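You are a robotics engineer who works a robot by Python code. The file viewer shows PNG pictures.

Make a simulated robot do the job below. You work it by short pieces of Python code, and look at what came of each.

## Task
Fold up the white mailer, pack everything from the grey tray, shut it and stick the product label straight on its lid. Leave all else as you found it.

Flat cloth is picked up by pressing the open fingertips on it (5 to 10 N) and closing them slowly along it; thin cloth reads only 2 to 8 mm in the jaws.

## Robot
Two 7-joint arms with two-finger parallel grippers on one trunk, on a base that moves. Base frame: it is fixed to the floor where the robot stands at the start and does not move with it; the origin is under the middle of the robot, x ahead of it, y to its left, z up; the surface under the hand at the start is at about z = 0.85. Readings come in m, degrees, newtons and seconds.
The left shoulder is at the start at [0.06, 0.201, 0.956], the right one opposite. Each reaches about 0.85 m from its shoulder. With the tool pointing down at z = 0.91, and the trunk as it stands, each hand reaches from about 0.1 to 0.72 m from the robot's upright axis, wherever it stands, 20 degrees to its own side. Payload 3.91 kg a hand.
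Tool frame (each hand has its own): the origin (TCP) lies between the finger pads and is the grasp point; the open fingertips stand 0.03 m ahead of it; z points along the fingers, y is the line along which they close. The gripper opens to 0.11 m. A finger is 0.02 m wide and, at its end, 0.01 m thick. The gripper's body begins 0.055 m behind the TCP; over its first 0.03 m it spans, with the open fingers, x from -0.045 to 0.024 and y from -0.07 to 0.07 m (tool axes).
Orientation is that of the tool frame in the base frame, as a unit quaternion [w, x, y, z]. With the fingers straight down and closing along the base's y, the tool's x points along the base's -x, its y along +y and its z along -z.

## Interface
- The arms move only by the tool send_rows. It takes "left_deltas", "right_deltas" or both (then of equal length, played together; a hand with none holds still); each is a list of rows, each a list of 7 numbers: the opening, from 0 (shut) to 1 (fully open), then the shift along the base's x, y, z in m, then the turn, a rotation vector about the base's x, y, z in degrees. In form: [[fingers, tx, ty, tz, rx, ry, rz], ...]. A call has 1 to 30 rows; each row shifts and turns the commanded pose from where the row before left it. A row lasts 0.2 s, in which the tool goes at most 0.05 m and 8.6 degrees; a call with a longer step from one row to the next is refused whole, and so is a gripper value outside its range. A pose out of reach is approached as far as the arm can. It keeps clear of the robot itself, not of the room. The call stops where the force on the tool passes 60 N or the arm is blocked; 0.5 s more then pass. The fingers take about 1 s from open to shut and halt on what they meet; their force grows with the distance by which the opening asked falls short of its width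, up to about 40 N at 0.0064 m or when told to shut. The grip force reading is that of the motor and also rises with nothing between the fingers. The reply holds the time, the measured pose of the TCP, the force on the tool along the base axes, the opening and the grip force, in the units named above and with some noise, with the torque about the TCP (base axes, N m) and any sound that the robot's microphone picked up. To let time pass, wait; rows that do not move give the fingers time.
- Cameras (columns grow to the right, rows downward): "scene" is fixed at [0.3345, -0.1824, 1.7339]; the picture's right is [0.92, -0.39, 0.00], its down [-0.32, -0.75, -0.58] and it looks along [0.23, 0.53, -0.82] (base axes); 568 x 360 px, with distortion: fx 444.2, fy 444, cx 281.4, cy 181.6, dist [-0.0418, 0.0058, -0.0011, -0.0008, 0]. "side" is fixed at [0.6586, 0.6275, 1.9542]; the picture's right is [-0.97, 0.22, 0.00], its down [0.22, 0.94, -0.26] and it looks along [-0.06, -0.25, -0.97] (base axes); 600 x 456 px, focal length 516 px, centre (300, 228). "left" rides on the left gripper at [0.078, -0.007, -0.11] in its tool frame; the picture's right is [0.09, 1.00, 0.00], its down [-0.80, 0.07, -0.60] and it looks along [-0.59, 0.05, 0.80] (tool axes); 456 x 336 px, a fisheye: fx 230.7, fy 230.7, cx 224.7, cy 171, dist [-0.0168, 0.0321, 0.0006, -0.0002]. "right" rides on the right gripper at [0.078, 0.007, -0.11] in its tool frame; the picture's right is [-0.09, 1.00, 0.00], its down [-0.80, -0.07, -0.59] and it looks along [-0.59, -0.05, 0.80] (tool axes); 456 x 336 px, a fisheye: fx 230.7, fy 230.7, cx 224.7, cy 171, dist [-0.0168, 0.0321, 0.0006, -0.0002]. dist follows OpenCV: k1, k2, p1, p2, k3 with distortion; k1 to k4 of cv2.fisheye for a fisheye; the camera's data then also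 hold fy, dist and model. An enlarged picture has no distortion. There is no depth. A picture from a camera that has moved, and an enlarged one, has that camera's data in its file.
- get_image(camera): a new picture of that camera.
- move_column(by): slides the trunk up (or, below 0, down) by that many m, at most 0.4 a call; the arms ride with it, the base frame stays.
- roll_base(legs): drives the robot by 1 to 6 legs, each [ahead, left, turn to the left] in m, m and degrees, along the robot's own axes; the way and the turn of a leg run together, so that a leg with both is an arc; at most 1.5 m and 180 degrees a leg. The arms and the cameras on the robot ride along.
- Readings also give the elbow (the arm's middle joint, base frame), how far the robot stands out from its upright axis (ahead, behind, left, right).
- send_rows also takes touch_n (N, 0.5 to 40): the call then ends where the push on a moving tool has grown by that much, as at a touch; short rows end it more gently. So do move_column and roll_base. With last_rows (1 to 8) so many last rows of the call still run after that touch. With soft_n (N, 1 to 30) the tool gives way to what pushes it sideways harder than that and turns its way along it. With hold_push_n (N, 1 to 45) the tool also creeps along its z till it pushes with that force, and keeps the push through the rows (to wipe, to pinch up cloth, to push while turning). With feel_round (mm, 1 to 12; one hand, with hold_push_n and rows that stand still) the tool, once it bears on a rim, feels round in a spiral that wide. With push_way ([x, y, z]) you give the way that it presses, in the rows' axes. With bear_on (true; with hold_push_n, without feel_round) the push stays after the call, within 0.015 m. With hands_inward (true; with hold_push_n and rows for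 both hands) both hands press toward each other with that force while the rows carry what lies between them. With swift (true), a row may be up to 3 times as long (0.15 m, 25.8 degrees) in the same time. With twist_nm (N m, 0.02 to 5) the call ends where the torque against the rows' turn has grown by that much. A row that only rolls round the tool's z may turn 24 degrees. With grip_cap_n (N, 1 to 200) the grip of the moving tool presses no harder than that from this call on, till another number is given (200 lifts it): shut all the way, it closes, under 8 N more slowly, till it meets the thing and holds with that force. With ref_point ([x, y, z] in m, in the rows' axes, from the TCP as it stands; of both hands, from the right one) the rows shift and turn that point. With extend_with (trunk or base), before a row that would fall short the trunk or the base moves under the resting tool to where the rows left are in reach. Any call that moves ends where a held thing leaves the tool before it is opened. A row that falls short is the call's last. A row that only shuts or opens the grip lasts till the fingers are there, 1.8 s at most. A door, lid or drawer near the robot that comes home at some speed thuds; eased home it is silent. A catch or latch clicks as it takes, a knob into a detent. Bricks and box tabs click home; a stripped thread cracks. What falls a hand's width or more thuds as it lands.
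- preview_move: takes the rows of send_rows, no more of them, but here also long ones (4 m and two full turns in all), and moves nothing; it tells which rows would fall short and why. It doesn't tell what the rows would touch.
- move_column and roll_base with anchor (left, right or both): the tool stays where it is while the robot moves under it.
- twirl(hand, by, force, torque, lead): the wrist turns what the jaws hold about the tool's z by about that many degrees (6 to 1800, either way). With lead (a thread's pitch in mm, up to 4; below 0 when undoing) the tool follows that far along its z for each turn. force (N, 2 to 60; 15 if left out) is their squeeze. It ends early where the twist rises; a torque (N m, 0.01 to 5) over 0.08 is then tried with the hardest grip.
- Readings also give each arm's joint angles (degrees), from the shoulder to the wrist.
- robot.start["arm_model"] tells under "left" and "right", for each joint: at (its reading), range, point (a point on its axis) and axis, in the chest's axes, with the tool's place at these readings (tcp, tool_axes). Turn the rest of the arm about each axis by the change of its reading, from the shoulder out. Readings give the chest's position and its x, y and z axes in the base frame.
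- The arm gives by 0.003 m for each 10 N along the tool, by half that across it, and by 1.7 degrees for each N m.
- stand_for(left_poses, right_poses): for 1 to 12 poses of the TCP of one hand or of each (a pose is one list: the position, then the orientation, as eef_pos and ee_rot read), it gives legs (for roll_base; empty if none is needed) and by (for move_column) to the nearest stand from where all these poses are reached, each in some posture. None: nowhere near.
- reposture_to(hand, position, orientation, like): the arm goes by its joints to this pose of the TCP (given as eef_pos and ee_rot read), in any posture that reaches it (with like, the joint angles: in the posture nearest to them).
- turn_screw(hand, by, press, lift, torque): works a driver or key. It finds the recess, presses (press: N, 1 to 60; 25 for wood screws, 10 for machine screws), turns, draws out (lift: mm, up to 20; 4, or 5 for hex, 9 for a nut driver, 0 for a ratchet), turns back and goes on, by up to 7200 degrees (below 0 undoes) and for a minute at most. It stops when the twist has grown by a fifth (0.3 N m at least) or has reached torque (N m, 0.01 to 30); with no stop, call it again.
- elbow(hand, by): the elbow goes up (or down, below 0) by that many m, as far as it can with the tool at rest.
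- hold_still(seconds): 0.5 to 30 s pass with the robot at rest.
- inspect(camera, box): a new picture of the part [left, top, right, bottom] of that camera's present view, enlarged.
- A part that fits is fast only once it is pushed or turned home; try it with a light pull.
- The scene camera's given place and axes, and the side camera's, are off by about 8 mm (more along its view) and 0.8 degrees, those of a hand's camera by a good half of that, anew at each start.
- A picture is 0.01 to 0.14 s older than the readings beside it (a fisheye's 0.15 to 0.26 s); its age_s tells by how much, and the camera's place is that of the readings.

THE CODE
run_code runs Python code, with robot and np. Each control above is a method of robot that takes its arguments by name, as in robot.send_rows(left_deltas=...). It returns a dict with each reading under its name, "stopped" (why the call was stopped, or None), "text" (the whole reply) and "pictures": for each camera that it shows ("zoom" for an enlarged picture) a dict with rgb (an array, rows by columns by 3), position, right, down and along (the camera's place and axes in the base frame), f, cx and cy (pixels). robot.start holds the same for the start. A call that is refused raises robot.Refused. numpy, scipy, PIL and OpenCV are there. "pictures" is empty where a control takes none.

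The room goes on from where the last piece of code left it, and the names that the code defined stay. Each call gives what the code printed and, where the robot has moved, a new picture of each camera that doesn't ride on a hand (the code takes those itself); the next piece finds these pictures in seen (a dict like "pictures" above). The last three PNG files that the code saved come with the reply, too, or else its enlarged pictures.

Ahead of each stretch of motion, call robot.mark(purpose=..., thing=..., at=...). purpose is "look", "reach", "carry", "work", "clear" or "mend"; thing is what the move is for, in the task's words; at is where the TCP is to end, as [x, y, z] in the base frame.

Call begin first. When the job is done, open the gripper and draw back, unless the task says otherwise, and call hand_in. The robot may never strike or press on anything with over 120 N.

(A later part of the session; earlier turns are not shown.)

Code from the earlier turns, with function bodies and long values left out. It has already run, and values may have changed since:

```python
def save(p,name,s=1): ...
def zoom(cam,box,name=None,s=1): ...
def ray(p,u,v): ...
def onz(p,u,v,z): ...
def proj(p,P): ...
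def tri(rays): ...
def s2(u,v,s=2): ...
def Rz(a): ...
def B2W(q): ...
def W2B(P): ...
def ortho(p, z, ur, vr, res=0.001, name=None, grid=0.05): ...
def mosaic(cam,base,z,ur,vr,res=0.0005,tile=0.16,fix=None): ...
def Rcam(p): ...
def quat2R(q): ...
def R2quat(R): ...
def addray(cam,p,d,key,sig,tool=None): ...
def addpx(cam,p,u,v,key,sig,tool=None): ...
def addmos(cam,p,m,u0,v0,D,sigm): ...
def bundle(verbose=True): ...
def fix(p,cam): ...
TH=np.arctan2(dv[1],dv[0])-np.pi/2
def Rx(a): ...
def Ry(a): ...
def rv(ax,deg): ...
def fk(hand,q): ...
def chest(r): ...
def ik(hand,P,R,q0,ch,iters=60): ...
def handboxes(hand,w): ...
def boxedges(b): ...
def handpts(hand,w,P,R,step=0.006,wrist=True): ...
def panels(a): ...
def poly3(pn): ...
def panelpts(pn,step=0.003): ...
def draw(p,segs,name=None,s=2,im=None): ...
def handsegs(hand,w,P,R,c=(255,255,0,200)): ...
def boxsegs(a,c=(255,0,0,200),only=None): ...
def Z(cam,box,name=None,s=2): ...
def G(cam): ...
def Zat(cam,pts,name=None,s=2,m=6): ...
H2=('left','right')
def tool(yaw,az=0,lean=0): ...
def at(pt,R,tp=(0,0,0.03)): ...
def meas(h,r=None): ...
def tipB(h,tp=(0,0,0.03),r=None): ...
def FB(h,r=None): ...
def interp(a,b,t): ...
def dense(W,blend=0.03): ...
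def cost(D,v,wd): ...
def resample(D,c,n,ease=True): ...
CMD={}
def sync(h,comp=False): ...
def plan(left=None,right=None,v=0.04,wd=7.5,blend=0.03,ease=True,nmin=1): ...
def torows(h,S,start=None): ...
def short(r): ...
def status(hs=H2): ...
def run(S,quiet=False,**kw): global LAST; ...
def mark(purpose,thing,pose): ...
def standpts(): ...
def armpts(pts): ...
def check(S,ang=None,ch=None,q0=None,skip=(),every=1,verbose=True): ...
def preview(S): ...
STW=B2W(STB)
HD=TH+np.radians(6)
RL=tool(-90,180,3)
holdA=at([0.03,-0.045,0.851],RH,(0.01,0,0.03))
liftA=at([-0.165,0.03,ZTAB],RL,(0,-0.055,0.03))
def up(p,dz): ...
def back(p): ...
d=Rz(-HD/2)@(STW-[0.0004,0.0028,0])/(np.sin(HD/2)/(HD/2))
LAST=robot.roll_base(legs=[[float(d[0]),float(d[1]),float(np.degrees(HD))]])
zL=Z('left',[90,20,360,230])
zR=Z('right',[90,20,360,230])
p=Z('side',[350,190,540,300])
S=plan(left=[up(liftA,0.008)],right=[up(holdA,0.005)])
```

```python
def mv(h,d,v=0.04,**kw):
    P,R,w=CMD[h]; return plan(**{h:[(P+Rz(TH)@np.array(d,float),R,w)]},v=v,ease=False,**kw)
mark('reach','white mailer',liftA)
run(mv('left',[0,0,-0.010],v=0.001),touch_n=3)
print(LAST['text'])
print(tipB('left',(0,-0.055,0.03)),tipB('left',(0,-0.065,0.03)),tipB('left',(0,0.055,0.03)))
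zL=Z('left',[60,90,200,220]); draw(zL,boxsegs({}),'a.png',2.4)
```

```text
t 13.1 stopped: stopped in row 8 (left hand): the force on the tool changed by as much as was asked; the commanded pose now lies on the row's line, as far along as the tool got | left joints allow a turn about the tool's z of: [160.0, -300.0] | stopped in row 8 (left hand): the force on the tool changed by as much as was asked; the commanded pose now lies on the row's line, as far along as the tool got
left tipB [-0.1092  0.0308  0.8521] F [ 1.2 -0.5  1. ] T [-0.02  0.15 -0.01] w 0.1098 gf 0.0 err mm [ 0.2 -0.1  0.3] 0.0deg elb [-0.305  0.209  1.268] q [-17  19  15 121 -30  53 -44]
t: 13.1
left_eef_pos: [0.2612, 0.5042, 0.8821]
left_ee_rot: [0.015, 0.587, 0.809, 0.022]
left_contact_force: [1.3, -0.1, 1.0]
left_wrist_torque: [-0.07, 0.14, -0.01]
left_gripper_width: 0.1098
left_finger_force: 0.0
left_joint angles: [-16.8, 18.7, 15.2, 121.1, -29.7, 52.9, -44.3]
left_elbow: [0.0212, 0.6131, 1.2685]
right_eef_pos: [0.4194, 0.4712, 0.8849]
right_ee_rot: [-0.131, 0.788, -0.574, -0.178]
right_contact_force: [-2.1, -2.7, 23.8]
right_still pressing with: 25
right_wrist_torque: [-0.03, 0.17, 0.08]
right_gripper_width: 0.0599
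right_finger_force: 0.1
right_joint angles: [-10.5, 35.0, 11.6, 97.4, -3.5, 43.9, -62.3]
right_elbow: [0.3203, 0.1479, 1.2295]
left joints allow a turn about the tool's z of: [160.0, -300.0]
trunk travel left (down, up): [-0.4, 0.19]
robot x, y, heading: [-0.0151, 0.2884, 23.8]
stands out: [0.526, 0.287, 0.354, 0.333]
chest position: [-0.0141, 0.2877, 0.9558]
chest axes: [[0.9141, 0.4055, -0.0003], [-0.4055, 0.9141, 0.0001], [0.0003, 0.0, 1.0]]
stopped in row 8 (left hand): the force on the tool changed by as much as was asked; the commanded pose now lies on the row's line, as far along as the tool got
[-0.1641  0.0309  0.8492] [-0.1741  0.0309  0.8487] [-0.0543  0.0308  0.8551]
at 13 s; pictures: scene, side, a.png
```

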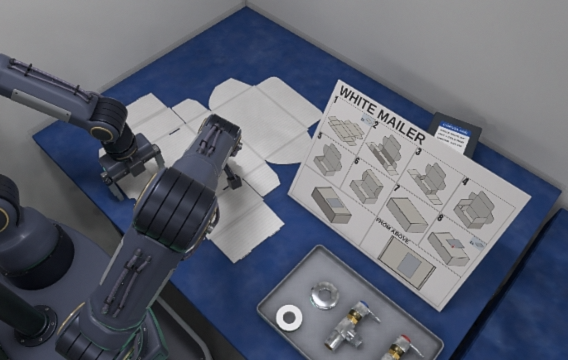

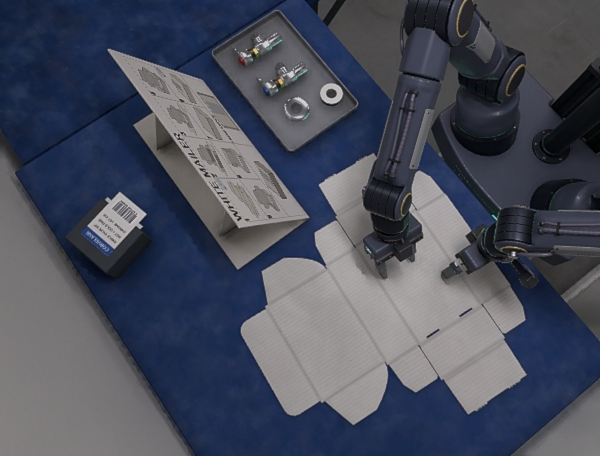

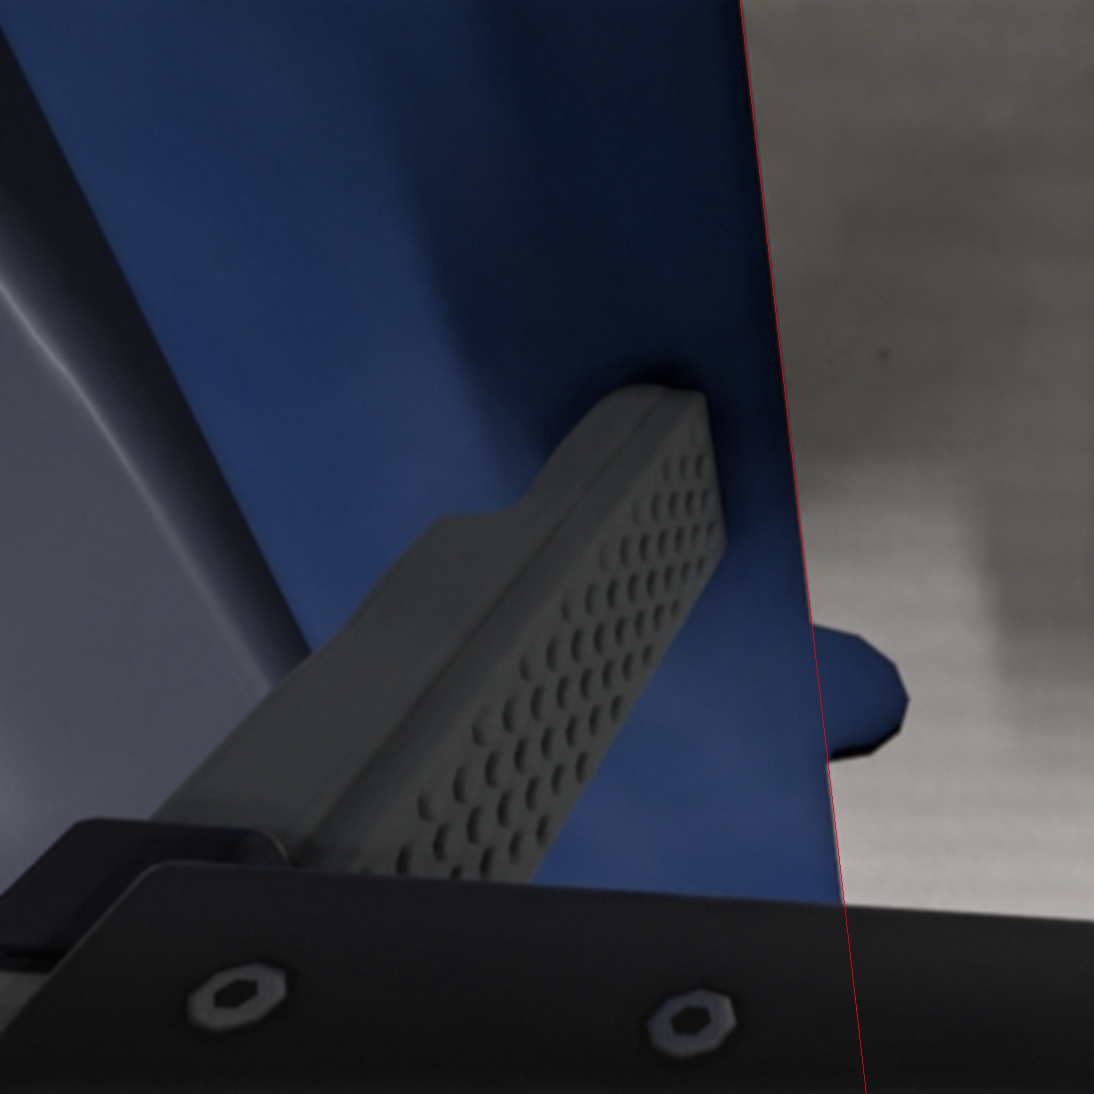

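```python
ZTAB=0.8492
mark('work','white mailer',liftA)
run(mv('left',[0.011,0,0],v=0.001),touch_n=8)
print(tipB('left',(0,-0.055,0.03)),tipB('left',(0,0.055,0.03))); status(['right'])
zL=Z('left',[60,90,200,220]); draw(zL,boxsegs({}),'a.png',2.4)
```

```text
t 15.7 stopped: None | left joints allow a turn about the tool's z of: [160.0, -300.0]
left tipB [-0.1003  0.0313  0.8541] F [-4.3  0.3 -0.7] T [ 0.02  0.12 -0.03] w 0.1098 gf 0.7 err mm [-1.8  0.4  2.3] 0.2deg elb [-0.299  0.207  1.265] q [-16  20  15 119 -30  54 -45]
[-0.1552  0.0315  0.8513] [-0.0453  0.0311  0.857 ]
right tipB [ 0.0295 -0.0367  0.8578] F [-3.  -2.1 25.2] T [-0.    0.19  0.07] w 0.0599 gf 0.1 err mm [-0.4 -1.8  6.6] 0.0deg elb [-0.167 -0.326  1.228] q [-10  35  12  97  -4  44 -62]
at 16 s; pictures: scene, side, a.png
```

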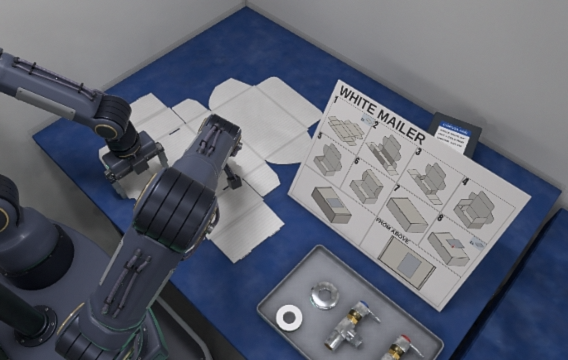

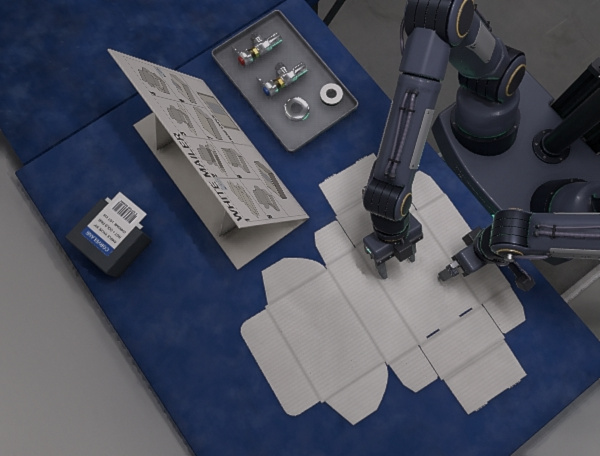

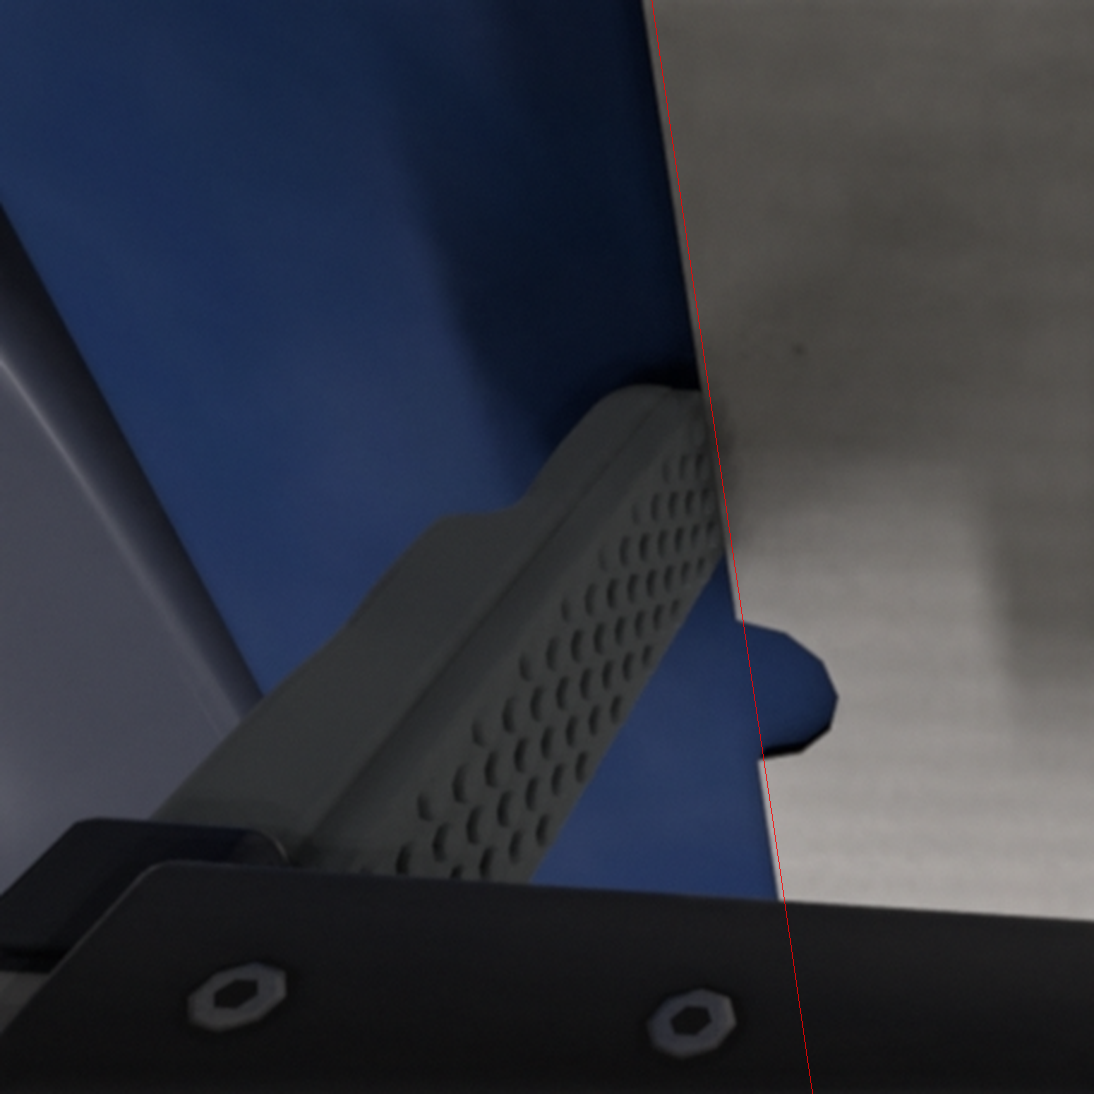

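```python
P,R,w=CMD['left']; Rr=0.078
W=[]
for th,extra in [(0,0.0007),(3,0.001),(9,0.0012),(16,0.0014),(24,0.0015),(32,0.0015),(40,0.0015)]:
    t=np.radians(th); r=Rr-extra
    W.append((P+Rz(TH)@np.array([Rr-r*np.cos(t),0,r*np.sin(t)]),R,w))
mark('work','white mailer',W[-1])
run({'left':W})
print(tipB('left',(0,-0.055,0.03))); status(['right'])
zL=Z('left',[60,60,330,230]); draw(zL,boxsegs({'F':40}),'a.png',2.4)
p=Zat('scene',B2W([[-0.17,0.2,0.85],[-0.17,-0.2,0.85],[-0.05,0.2,0.93],[0,-0.2,0.85]])); draw(p,boxsegs({'F':40},only=['F','eFL','eFR']),'b.png')
```

```text
t 18.0 stopped: None | left joints allow a turn about the tool's z of: [130.0, -310.0]
left tipB [-0.0785  0.0298  0.9029] F [ 0.5  0.8 -0.3] T [ 0.02 -0.01 -0.02] w 0.1098 gf 0.2 err mm [ 0.4 -1.1  1.9] 0.2deg elb [-0.312  0.211  1.268] q [-16  18  16 111 -26  63 -50]
[-0.1334  0.0299  0.8999]
right tipB [ 0.0296 -0.0367  0.8578] F [-3.8 -3.8 25.6] T [-0.01  0.21  0.01] w 0.0599 gf 0.1 err mm [-0.2 -1.7  6.6] 0.2deg elb [-0.167 -0.326  1.228] q [-11  35  12  97  -4  44 -62]
at 18 s; pictures: scene, side, a.png, b.png
```

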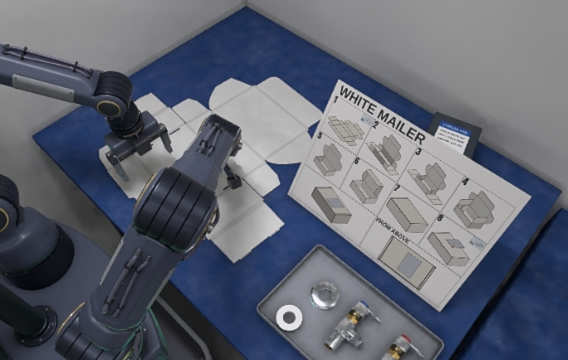

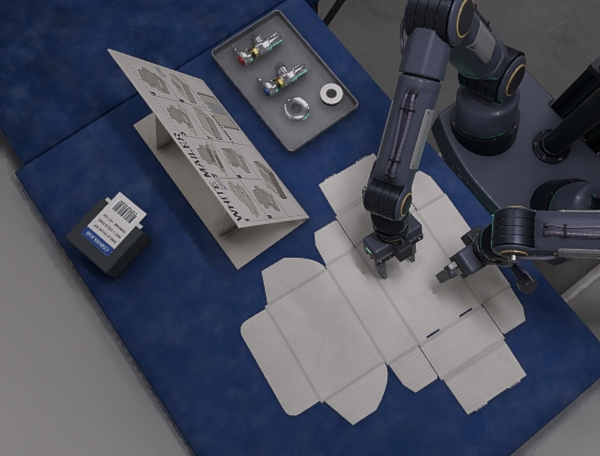

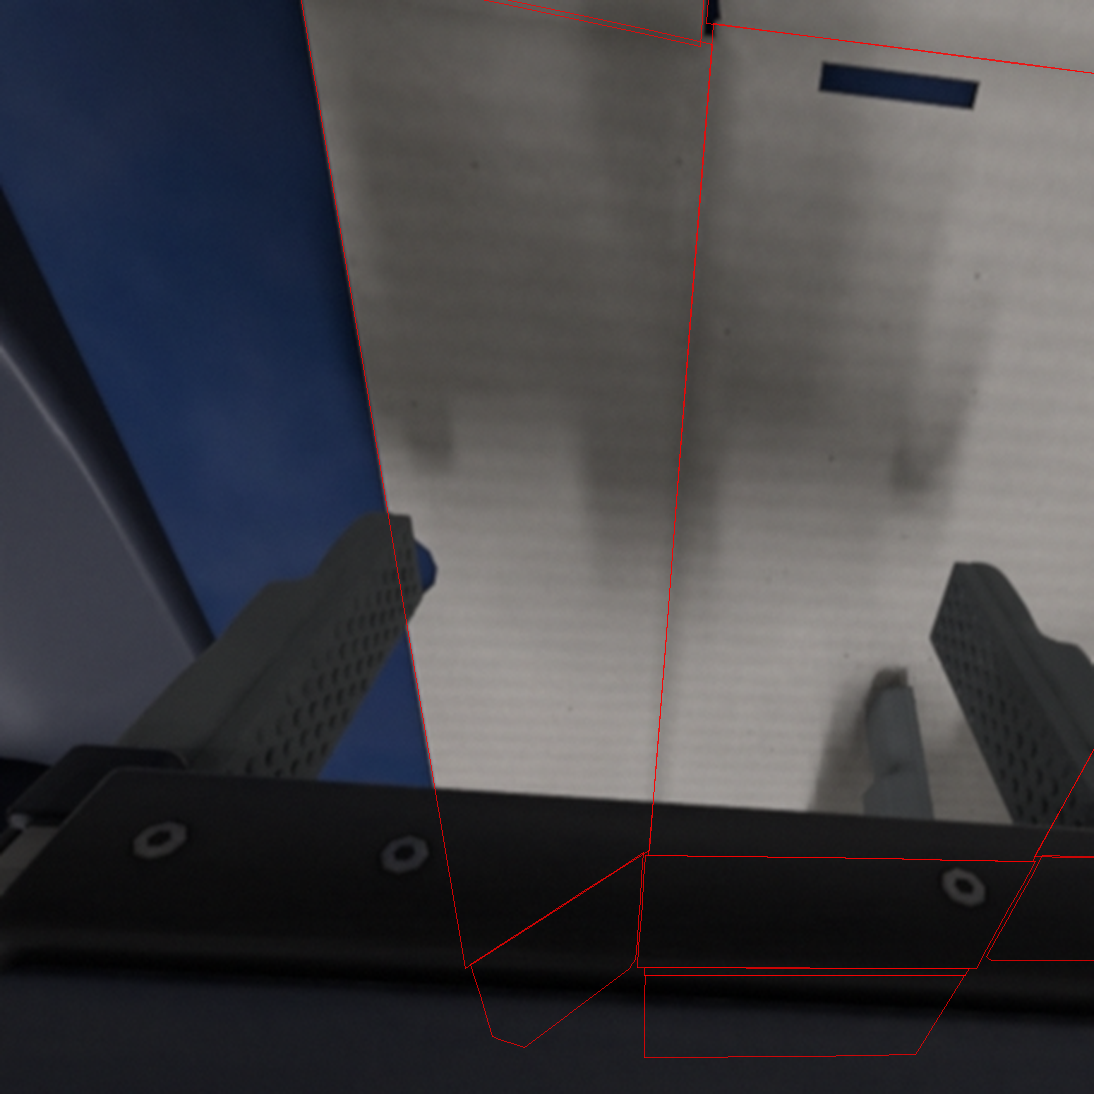

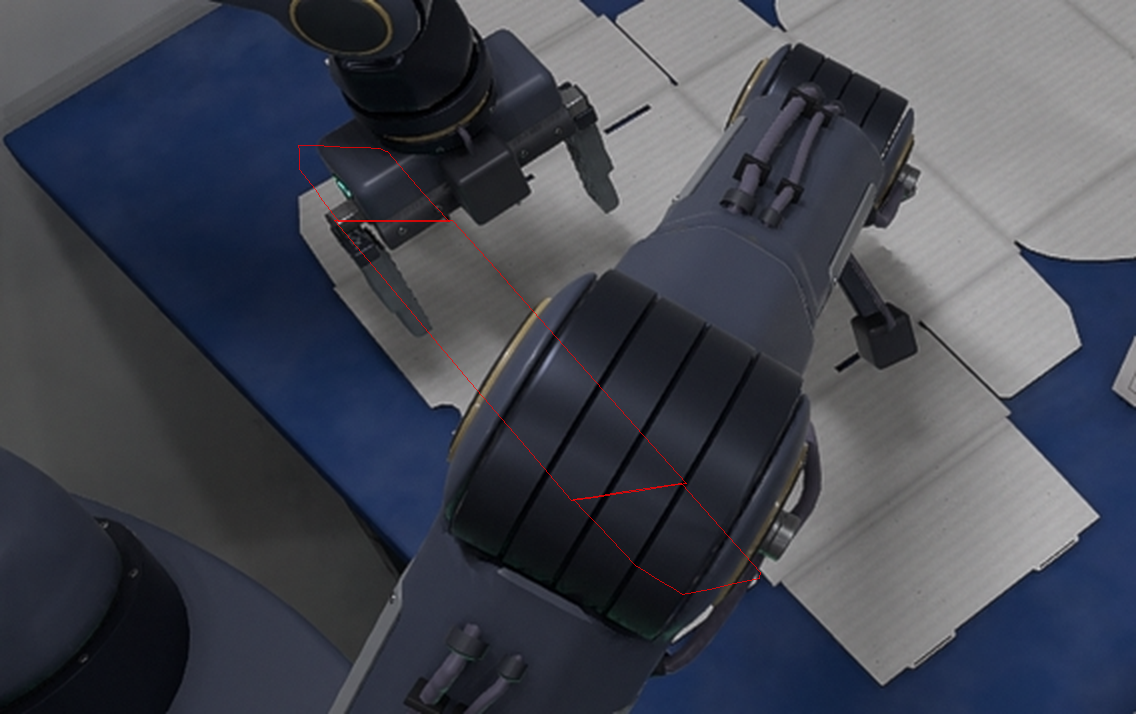

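```python
ZB=0.8500
p=Zat('scene',B2W([[-0.17,0.21,0.85],[-0.17,-0.02,0.85],[-0.07,0.21,0.86]])); draw(p,boxsegs({'F':0},only=['F','eFL','eFR']),'a.png')
p=Zat('side',B2W([[-0.17,0.21,0.85],[-0.17,0.1,0.85],[-0.05,0.21,0.86],[-0.05,0.1,0.86]])); draw(p,boxsegs({'F':0}),'b.png')
p=Zat('scene',B2W([[-0.165,0.02,0.85],[-0.165,-0.02,0.85],[-0.14,0.02,0.86]]),'c.png')
```

```text
at 18 s; pictures: a.png, b.png, c.png
```

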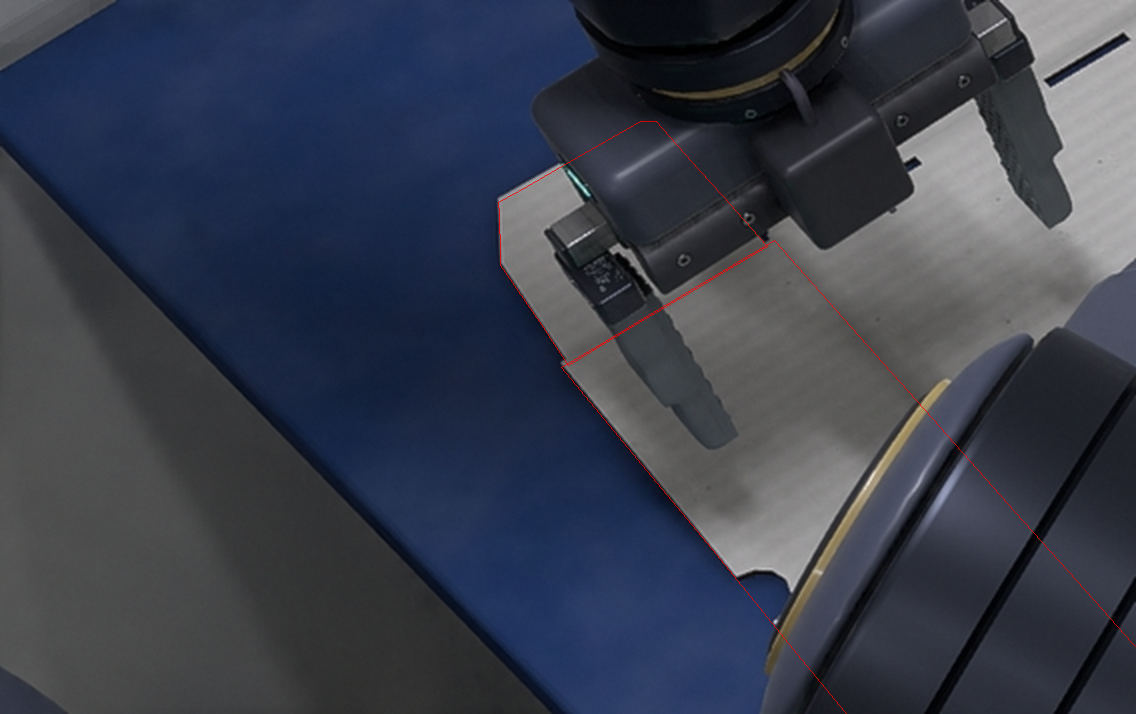

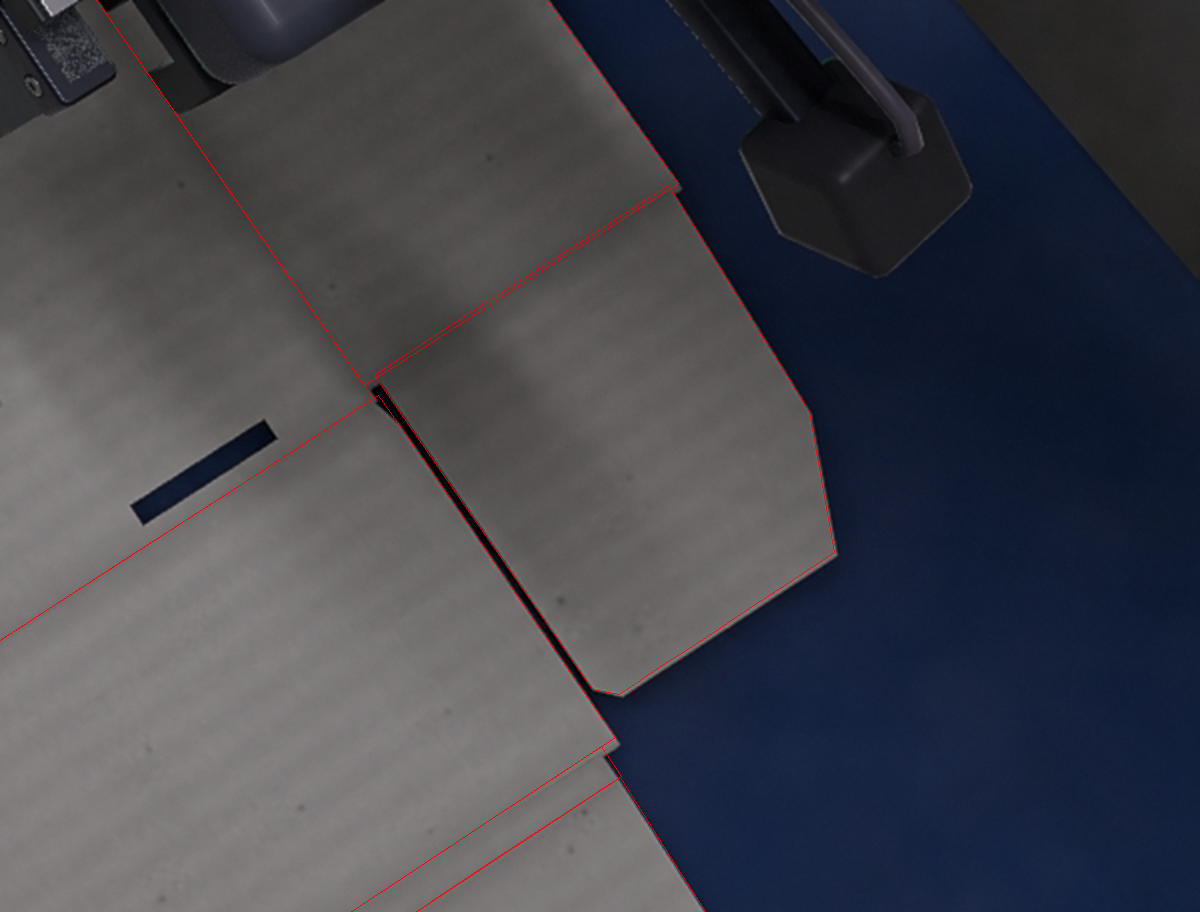

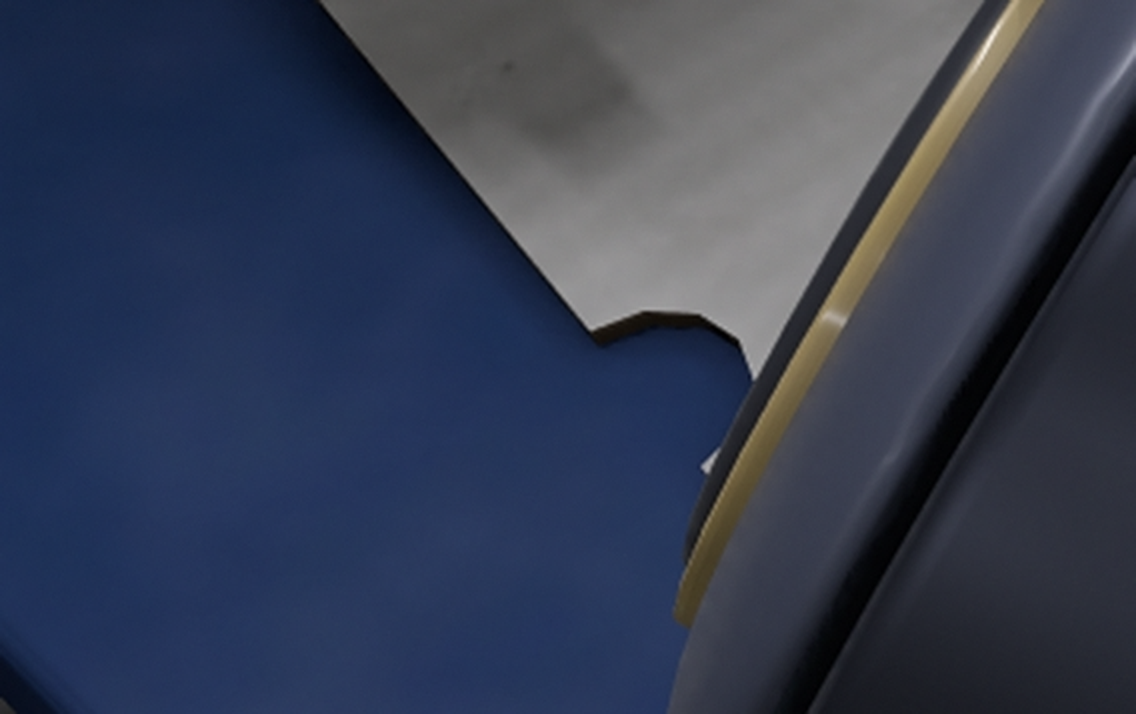

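```python
TPo=(0,-0.055,0.03)
def still(S,n=3): return {h:s+[s[-1]]*n for h,s in S.items()}
def cat(*Ss): return {h:sum([S[h] for S in Ss],[]) for h in Ss[0]}
def mF(h): return np.round(Rz(-TH)@np.array(LAST.get(h+'_mean force',LAST[h+'_contact_force'])),2)
a=at([-0.162,0.03,0.856],RL,TPo)+(0.11,); b=at([-0.161,0.03,0.845],RL,TPo)+(0.11,)
mark('mend','white mailer',b)
S=plan(left=[a],v=0.025); S['left']+=[interp(a,b,t) for t in (0.4,0.7,1)]
run(still(S,2))
print(mF('left'),tipB('left',TPo),tipB('left',(0,0.055,0.03)))
c=at([-0.152,0.03,0.845],RL,TPo)+(0.11,)
run(still({'left':[interp(b,c,t) for t in (0.3,0.6,0.8,1)]},2))
print(mF('left'),tipB('left',TPo),tipB('left',(0,0.055,0.03))); status(['right'])
zL=Z('left',[100,110,180,190]); draw(zL,boxsegs({}),'a.png',2.4)
```

```text
t 19.9 stopped: None | left joints allow a turn about the tool's z of: [160.0, -300.0]
left tipB [-0.1055  0.0294  0.8522] F [ 1.1  0.9 10. ] T [0.03 0.65 0.  ] w 0.1096 gf 0.1 err mm [ 1.  -0.7  4.4] 0.8deg elb [-0.299  0.208  1.266] q [-16  20  15 120 -29  54 -45]
[ 0.99  1.62 11.  ] [-0.1604  0.0294  0.8501] [-0.0505  0.0293  0.8544]
t 21.2 stopped: None | left joints allow a turn about the tool's z of: [160.0, -300.0]
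left tipB [-0.1006  0.0295  0.8516] F [-9.8  1.8  8.4] T [-0.02  0.77 -0.05] w 0.1101 gf 0.1 err mm [-2.8 -0.5  3.8] 1.5deg elb [-0.294  0.209  1.263] q [-16  21  15 118 -29  54 -46]
[-9.08  1.16  8.86] [-0.1556  0.0293  0.8501] [-0.0456  0.0298  0.8531]
right tipB [ 0.0297 -0.0366  0.8579] F [-1.3 -2.5 25. ] T [0.   0.2  0.03] w 0.0599 gf 0.1 err mm [-0.2 -1.7  6.6] 0.1deg elb [-0.165 -0.323  1.229] q [-10  35  12  97  -4  44 -62]
at 21 s; pictures: scene, side, a.png
```

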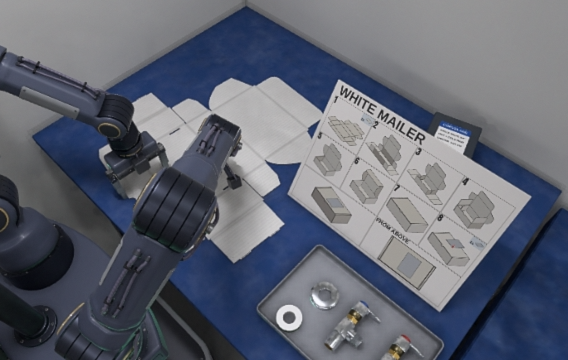

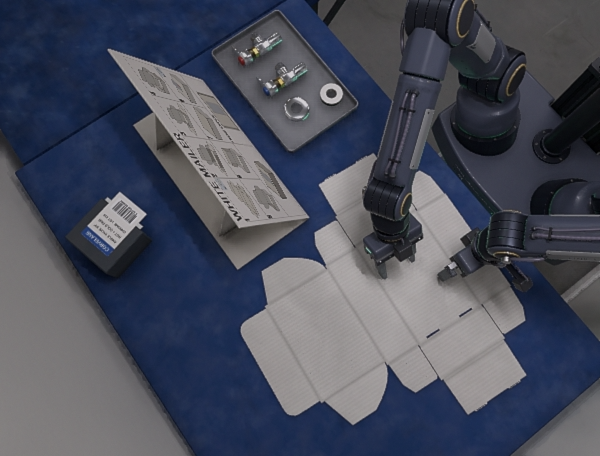

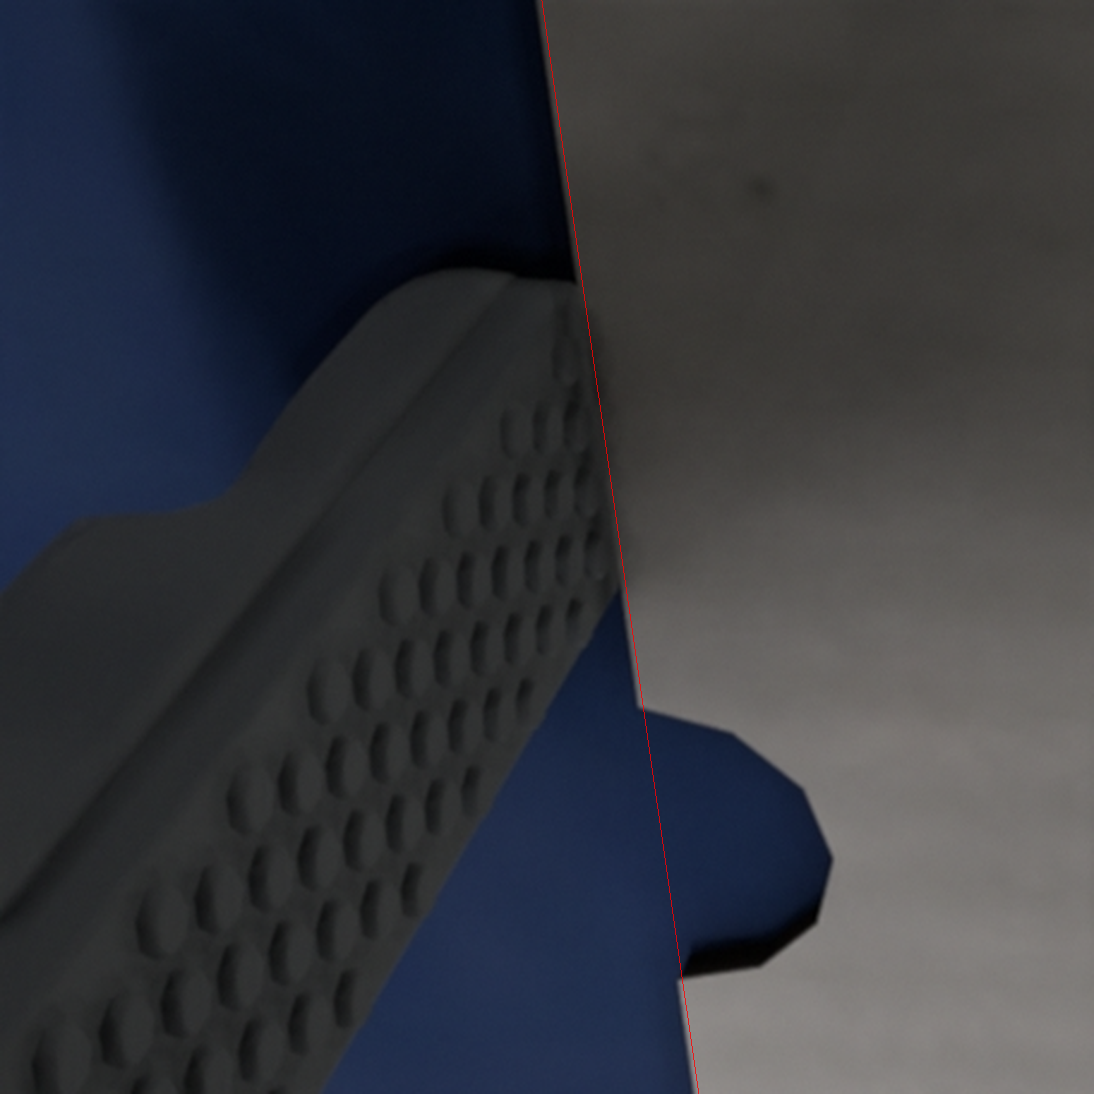

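```python
def arcF(th,extra,z0=0.8485,R=RL,v=0.03):
    t=np.radians(th); r=0.0765-extra
    return at([-0.079-r*np.cos(t),v,z0+r*np.sin(t)],R,TPo)+(0.11,)
mark('work','white mailer',arcF(9,0.0045))
run({'left':[arcF(-2,0.0045),arcF(1,0.0045),arcF(5,0.0045),arcF(9,0.0045)]})
print(tipB('left',TPo),tipB('left',(0,0.055,0.03))); status(['right'])
zL=Z('left',[100,110,180,190]); draw(zL,boxsegs({'F':9}),'a.png',2.4)
p=Zat('scene',B2W([[-0.17,0.13,0.85],[-0.17,-0.02,0.85],[-0.12,0.13,0.86]])); draw(p,boxsegs({'F':9},only=['F','eFL','eFR']),'b.png')
```

```text
t 22.4 stopped: None | left joints allow a turn about the tool's z of: [160.0, -300.0]
left tipB [-0.0987  0.0308  0.8622] F [-9.6  0.4 -1.5] T [ 0.05  0.29 -0.09] w 0.1101 gf 0.2 err mm [-3.2  0.8 -0.4] 0.6deg elb [-0.303  0.206  1.264] q [-16  20  15 118 -29  56 -46]
[-0.1537  0.0308  0.8599] [-0.0438  0.0309  0.8645]
right tipB [ 0.0302 -0.0367  0.8574] F [ 0.5 -1.9 24.7] T [ 0.    0.24 -0.06] w 0.0597 gf 0.0 err mm [ 0.2 -1.8  6.2] 0.4deg elb [-0.165 -0.323  1.229] q [-11  35  11  97  -4  44 -62]
at 22 s; pictures: scene, side, a.png, b.png
```

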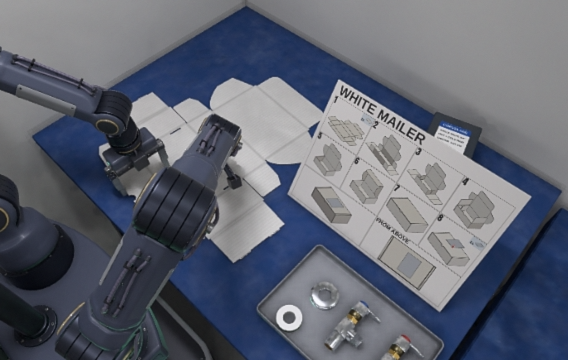

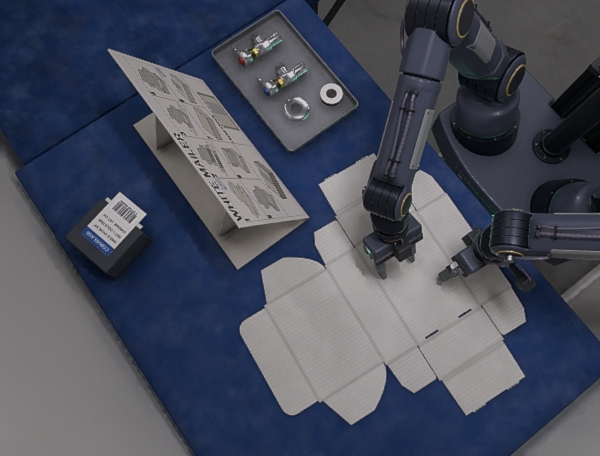

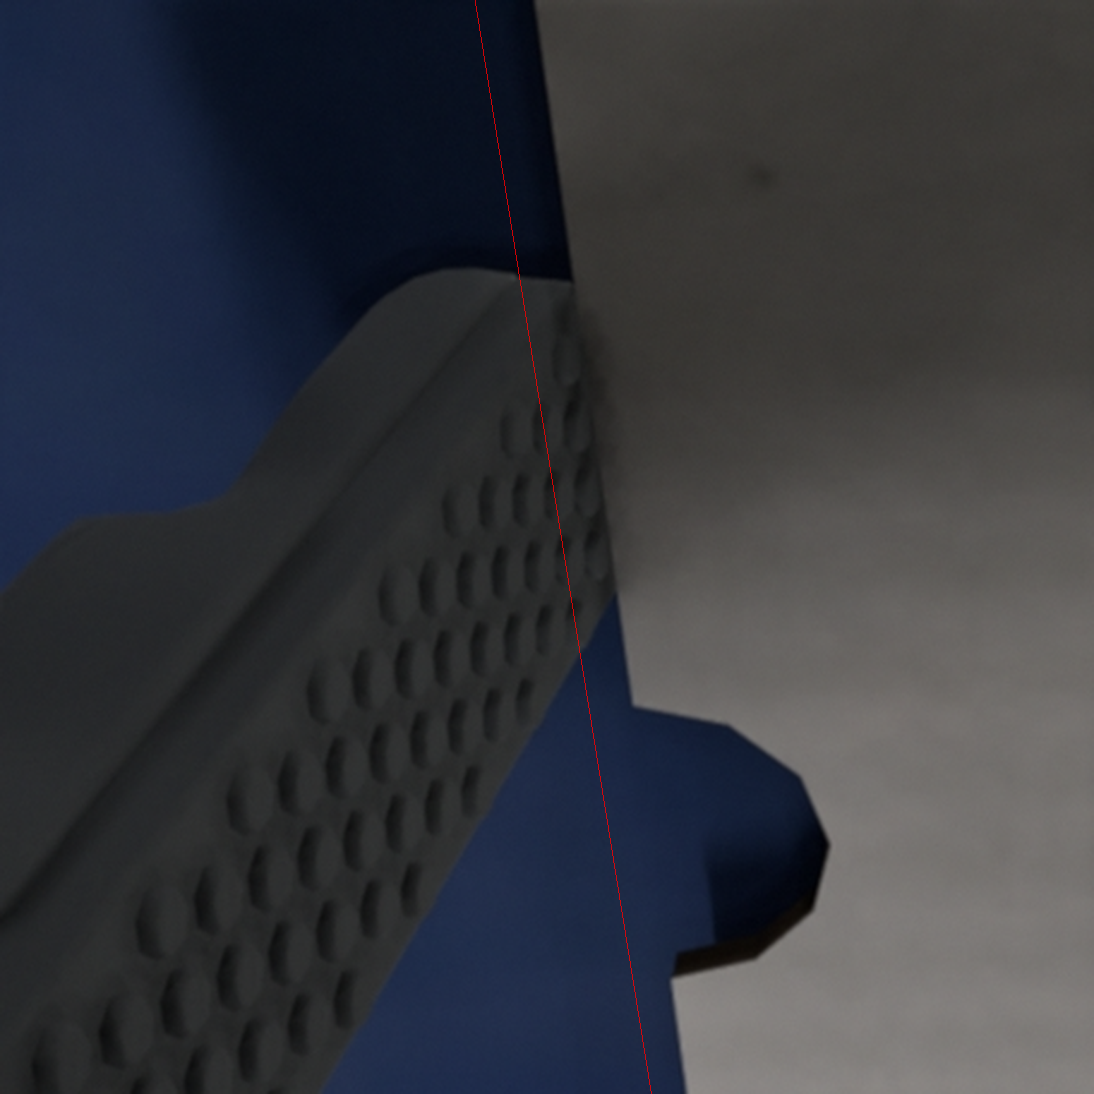

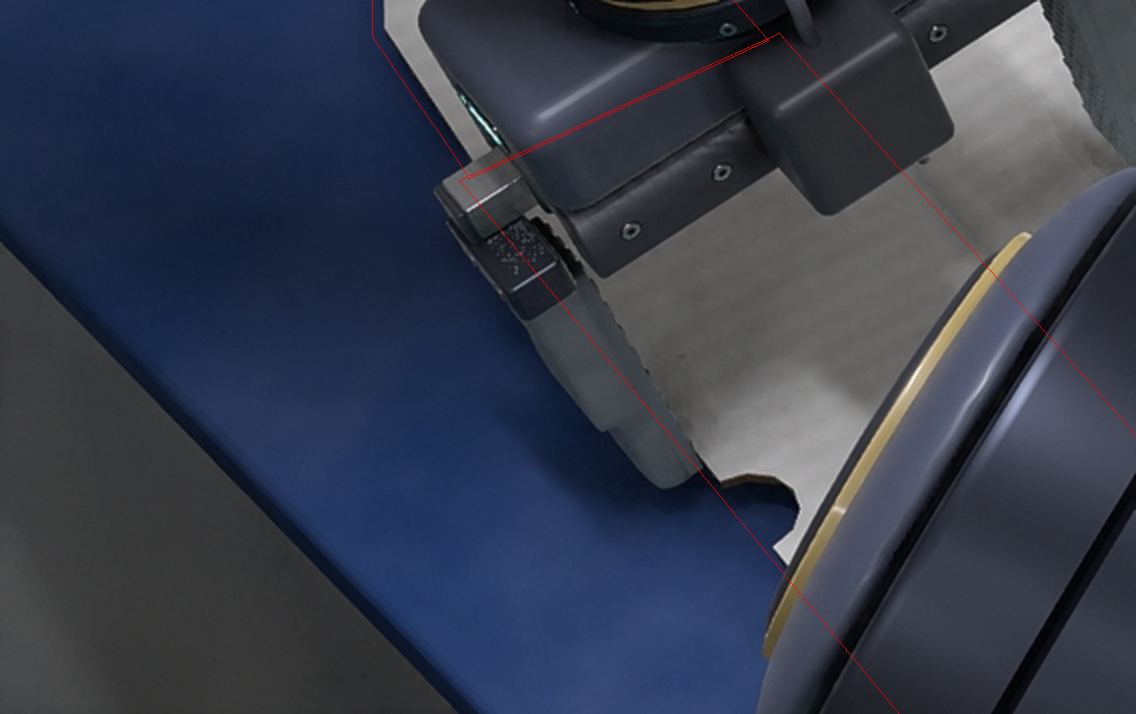

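```python
def arcF(th,c,uh=-0.0773,R=RL,v=0.03):
    t=np.radians(th); r=0.0769-c
    return at([uh-r*np.cos(t),v,0.8507+r*np.sin(t)],R,TPo)+(0.11,)
mark('work','white mailer',arcF(62,0.003))
run({'left':[arcF(t,0.003) for t in (12,19,27,35,43,51,58,62)]})
print(tipB('left',TPo)); status(['right'])
p=Zat('scene',B2W([[-0.17,0.21,0.85],[-0.17,-0.02,0.85],[-0.09,0.21,0.94]])); draw(p,boxsegs({'F':62},only=['F','eFL','eFR']),'a.png')
run(still({'left':[arcF(62,0.001),arcF(61,-0.005)]},2))
print(mF('left'))
p=Zat('scene',B2W([[-0.17,0.21,0.85],[-0.17,-0.02,0.85],[-0.09,0.21,0.94]])); draw(p,boxsegs({'F':40},only=['F','eFL','eFR']),'b.png')
p=Z('side',[230,140,540,435]); draw(p,boxsegs({'F':40}),'c.png')
```

```text
t 24.3 stopped: None | left joints allow a turn about the tool's z of: [130.0, -310.0]
left tipB [-0.0594  0.0291  0.9195] F [-4.1  0.4  1.4] T [ 0.01  0.21 -0.09] w 0.1101 gf 0.5 err mm [-2.1 -0.8  0.7] 0.6deg elb [-0.298  0.204  1.264] q [-16  20  16 105 -26  67 -52]
[-0.1144  0.0291  0.9172]
right tipB [ 0.0303 -0.0367  0.8574] F [ 0.6 -3.4 24.3] T [ 0.02  0.22 -0.12] w 0.0597 gf 0.1 err mm [ 0.3 -1.8  6.2] 0.4deg elb [-0.165 -0.326  1.231] q [-11  35  11  97  -4  44 -62]
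t 25.2 stopped: None | left joints allow a turn about the tool's z of: [130.0, -310.0]
left tipB [-0.061   0.0296  0.9263] F [-0.   1.3 -1.5] T [ 0.01  0.03 -0.01] w 0.1101 gf 0.0 err mm [ 1.1 -0.3  1.1] 0.3deg elb [-0.305  0.208  1.269] q [-16  18  17 105 -25  68 -51]
[-0.1  0.7  0. ]
at 25 s; pictures: scene, side, a.png, b.png, c.png
```

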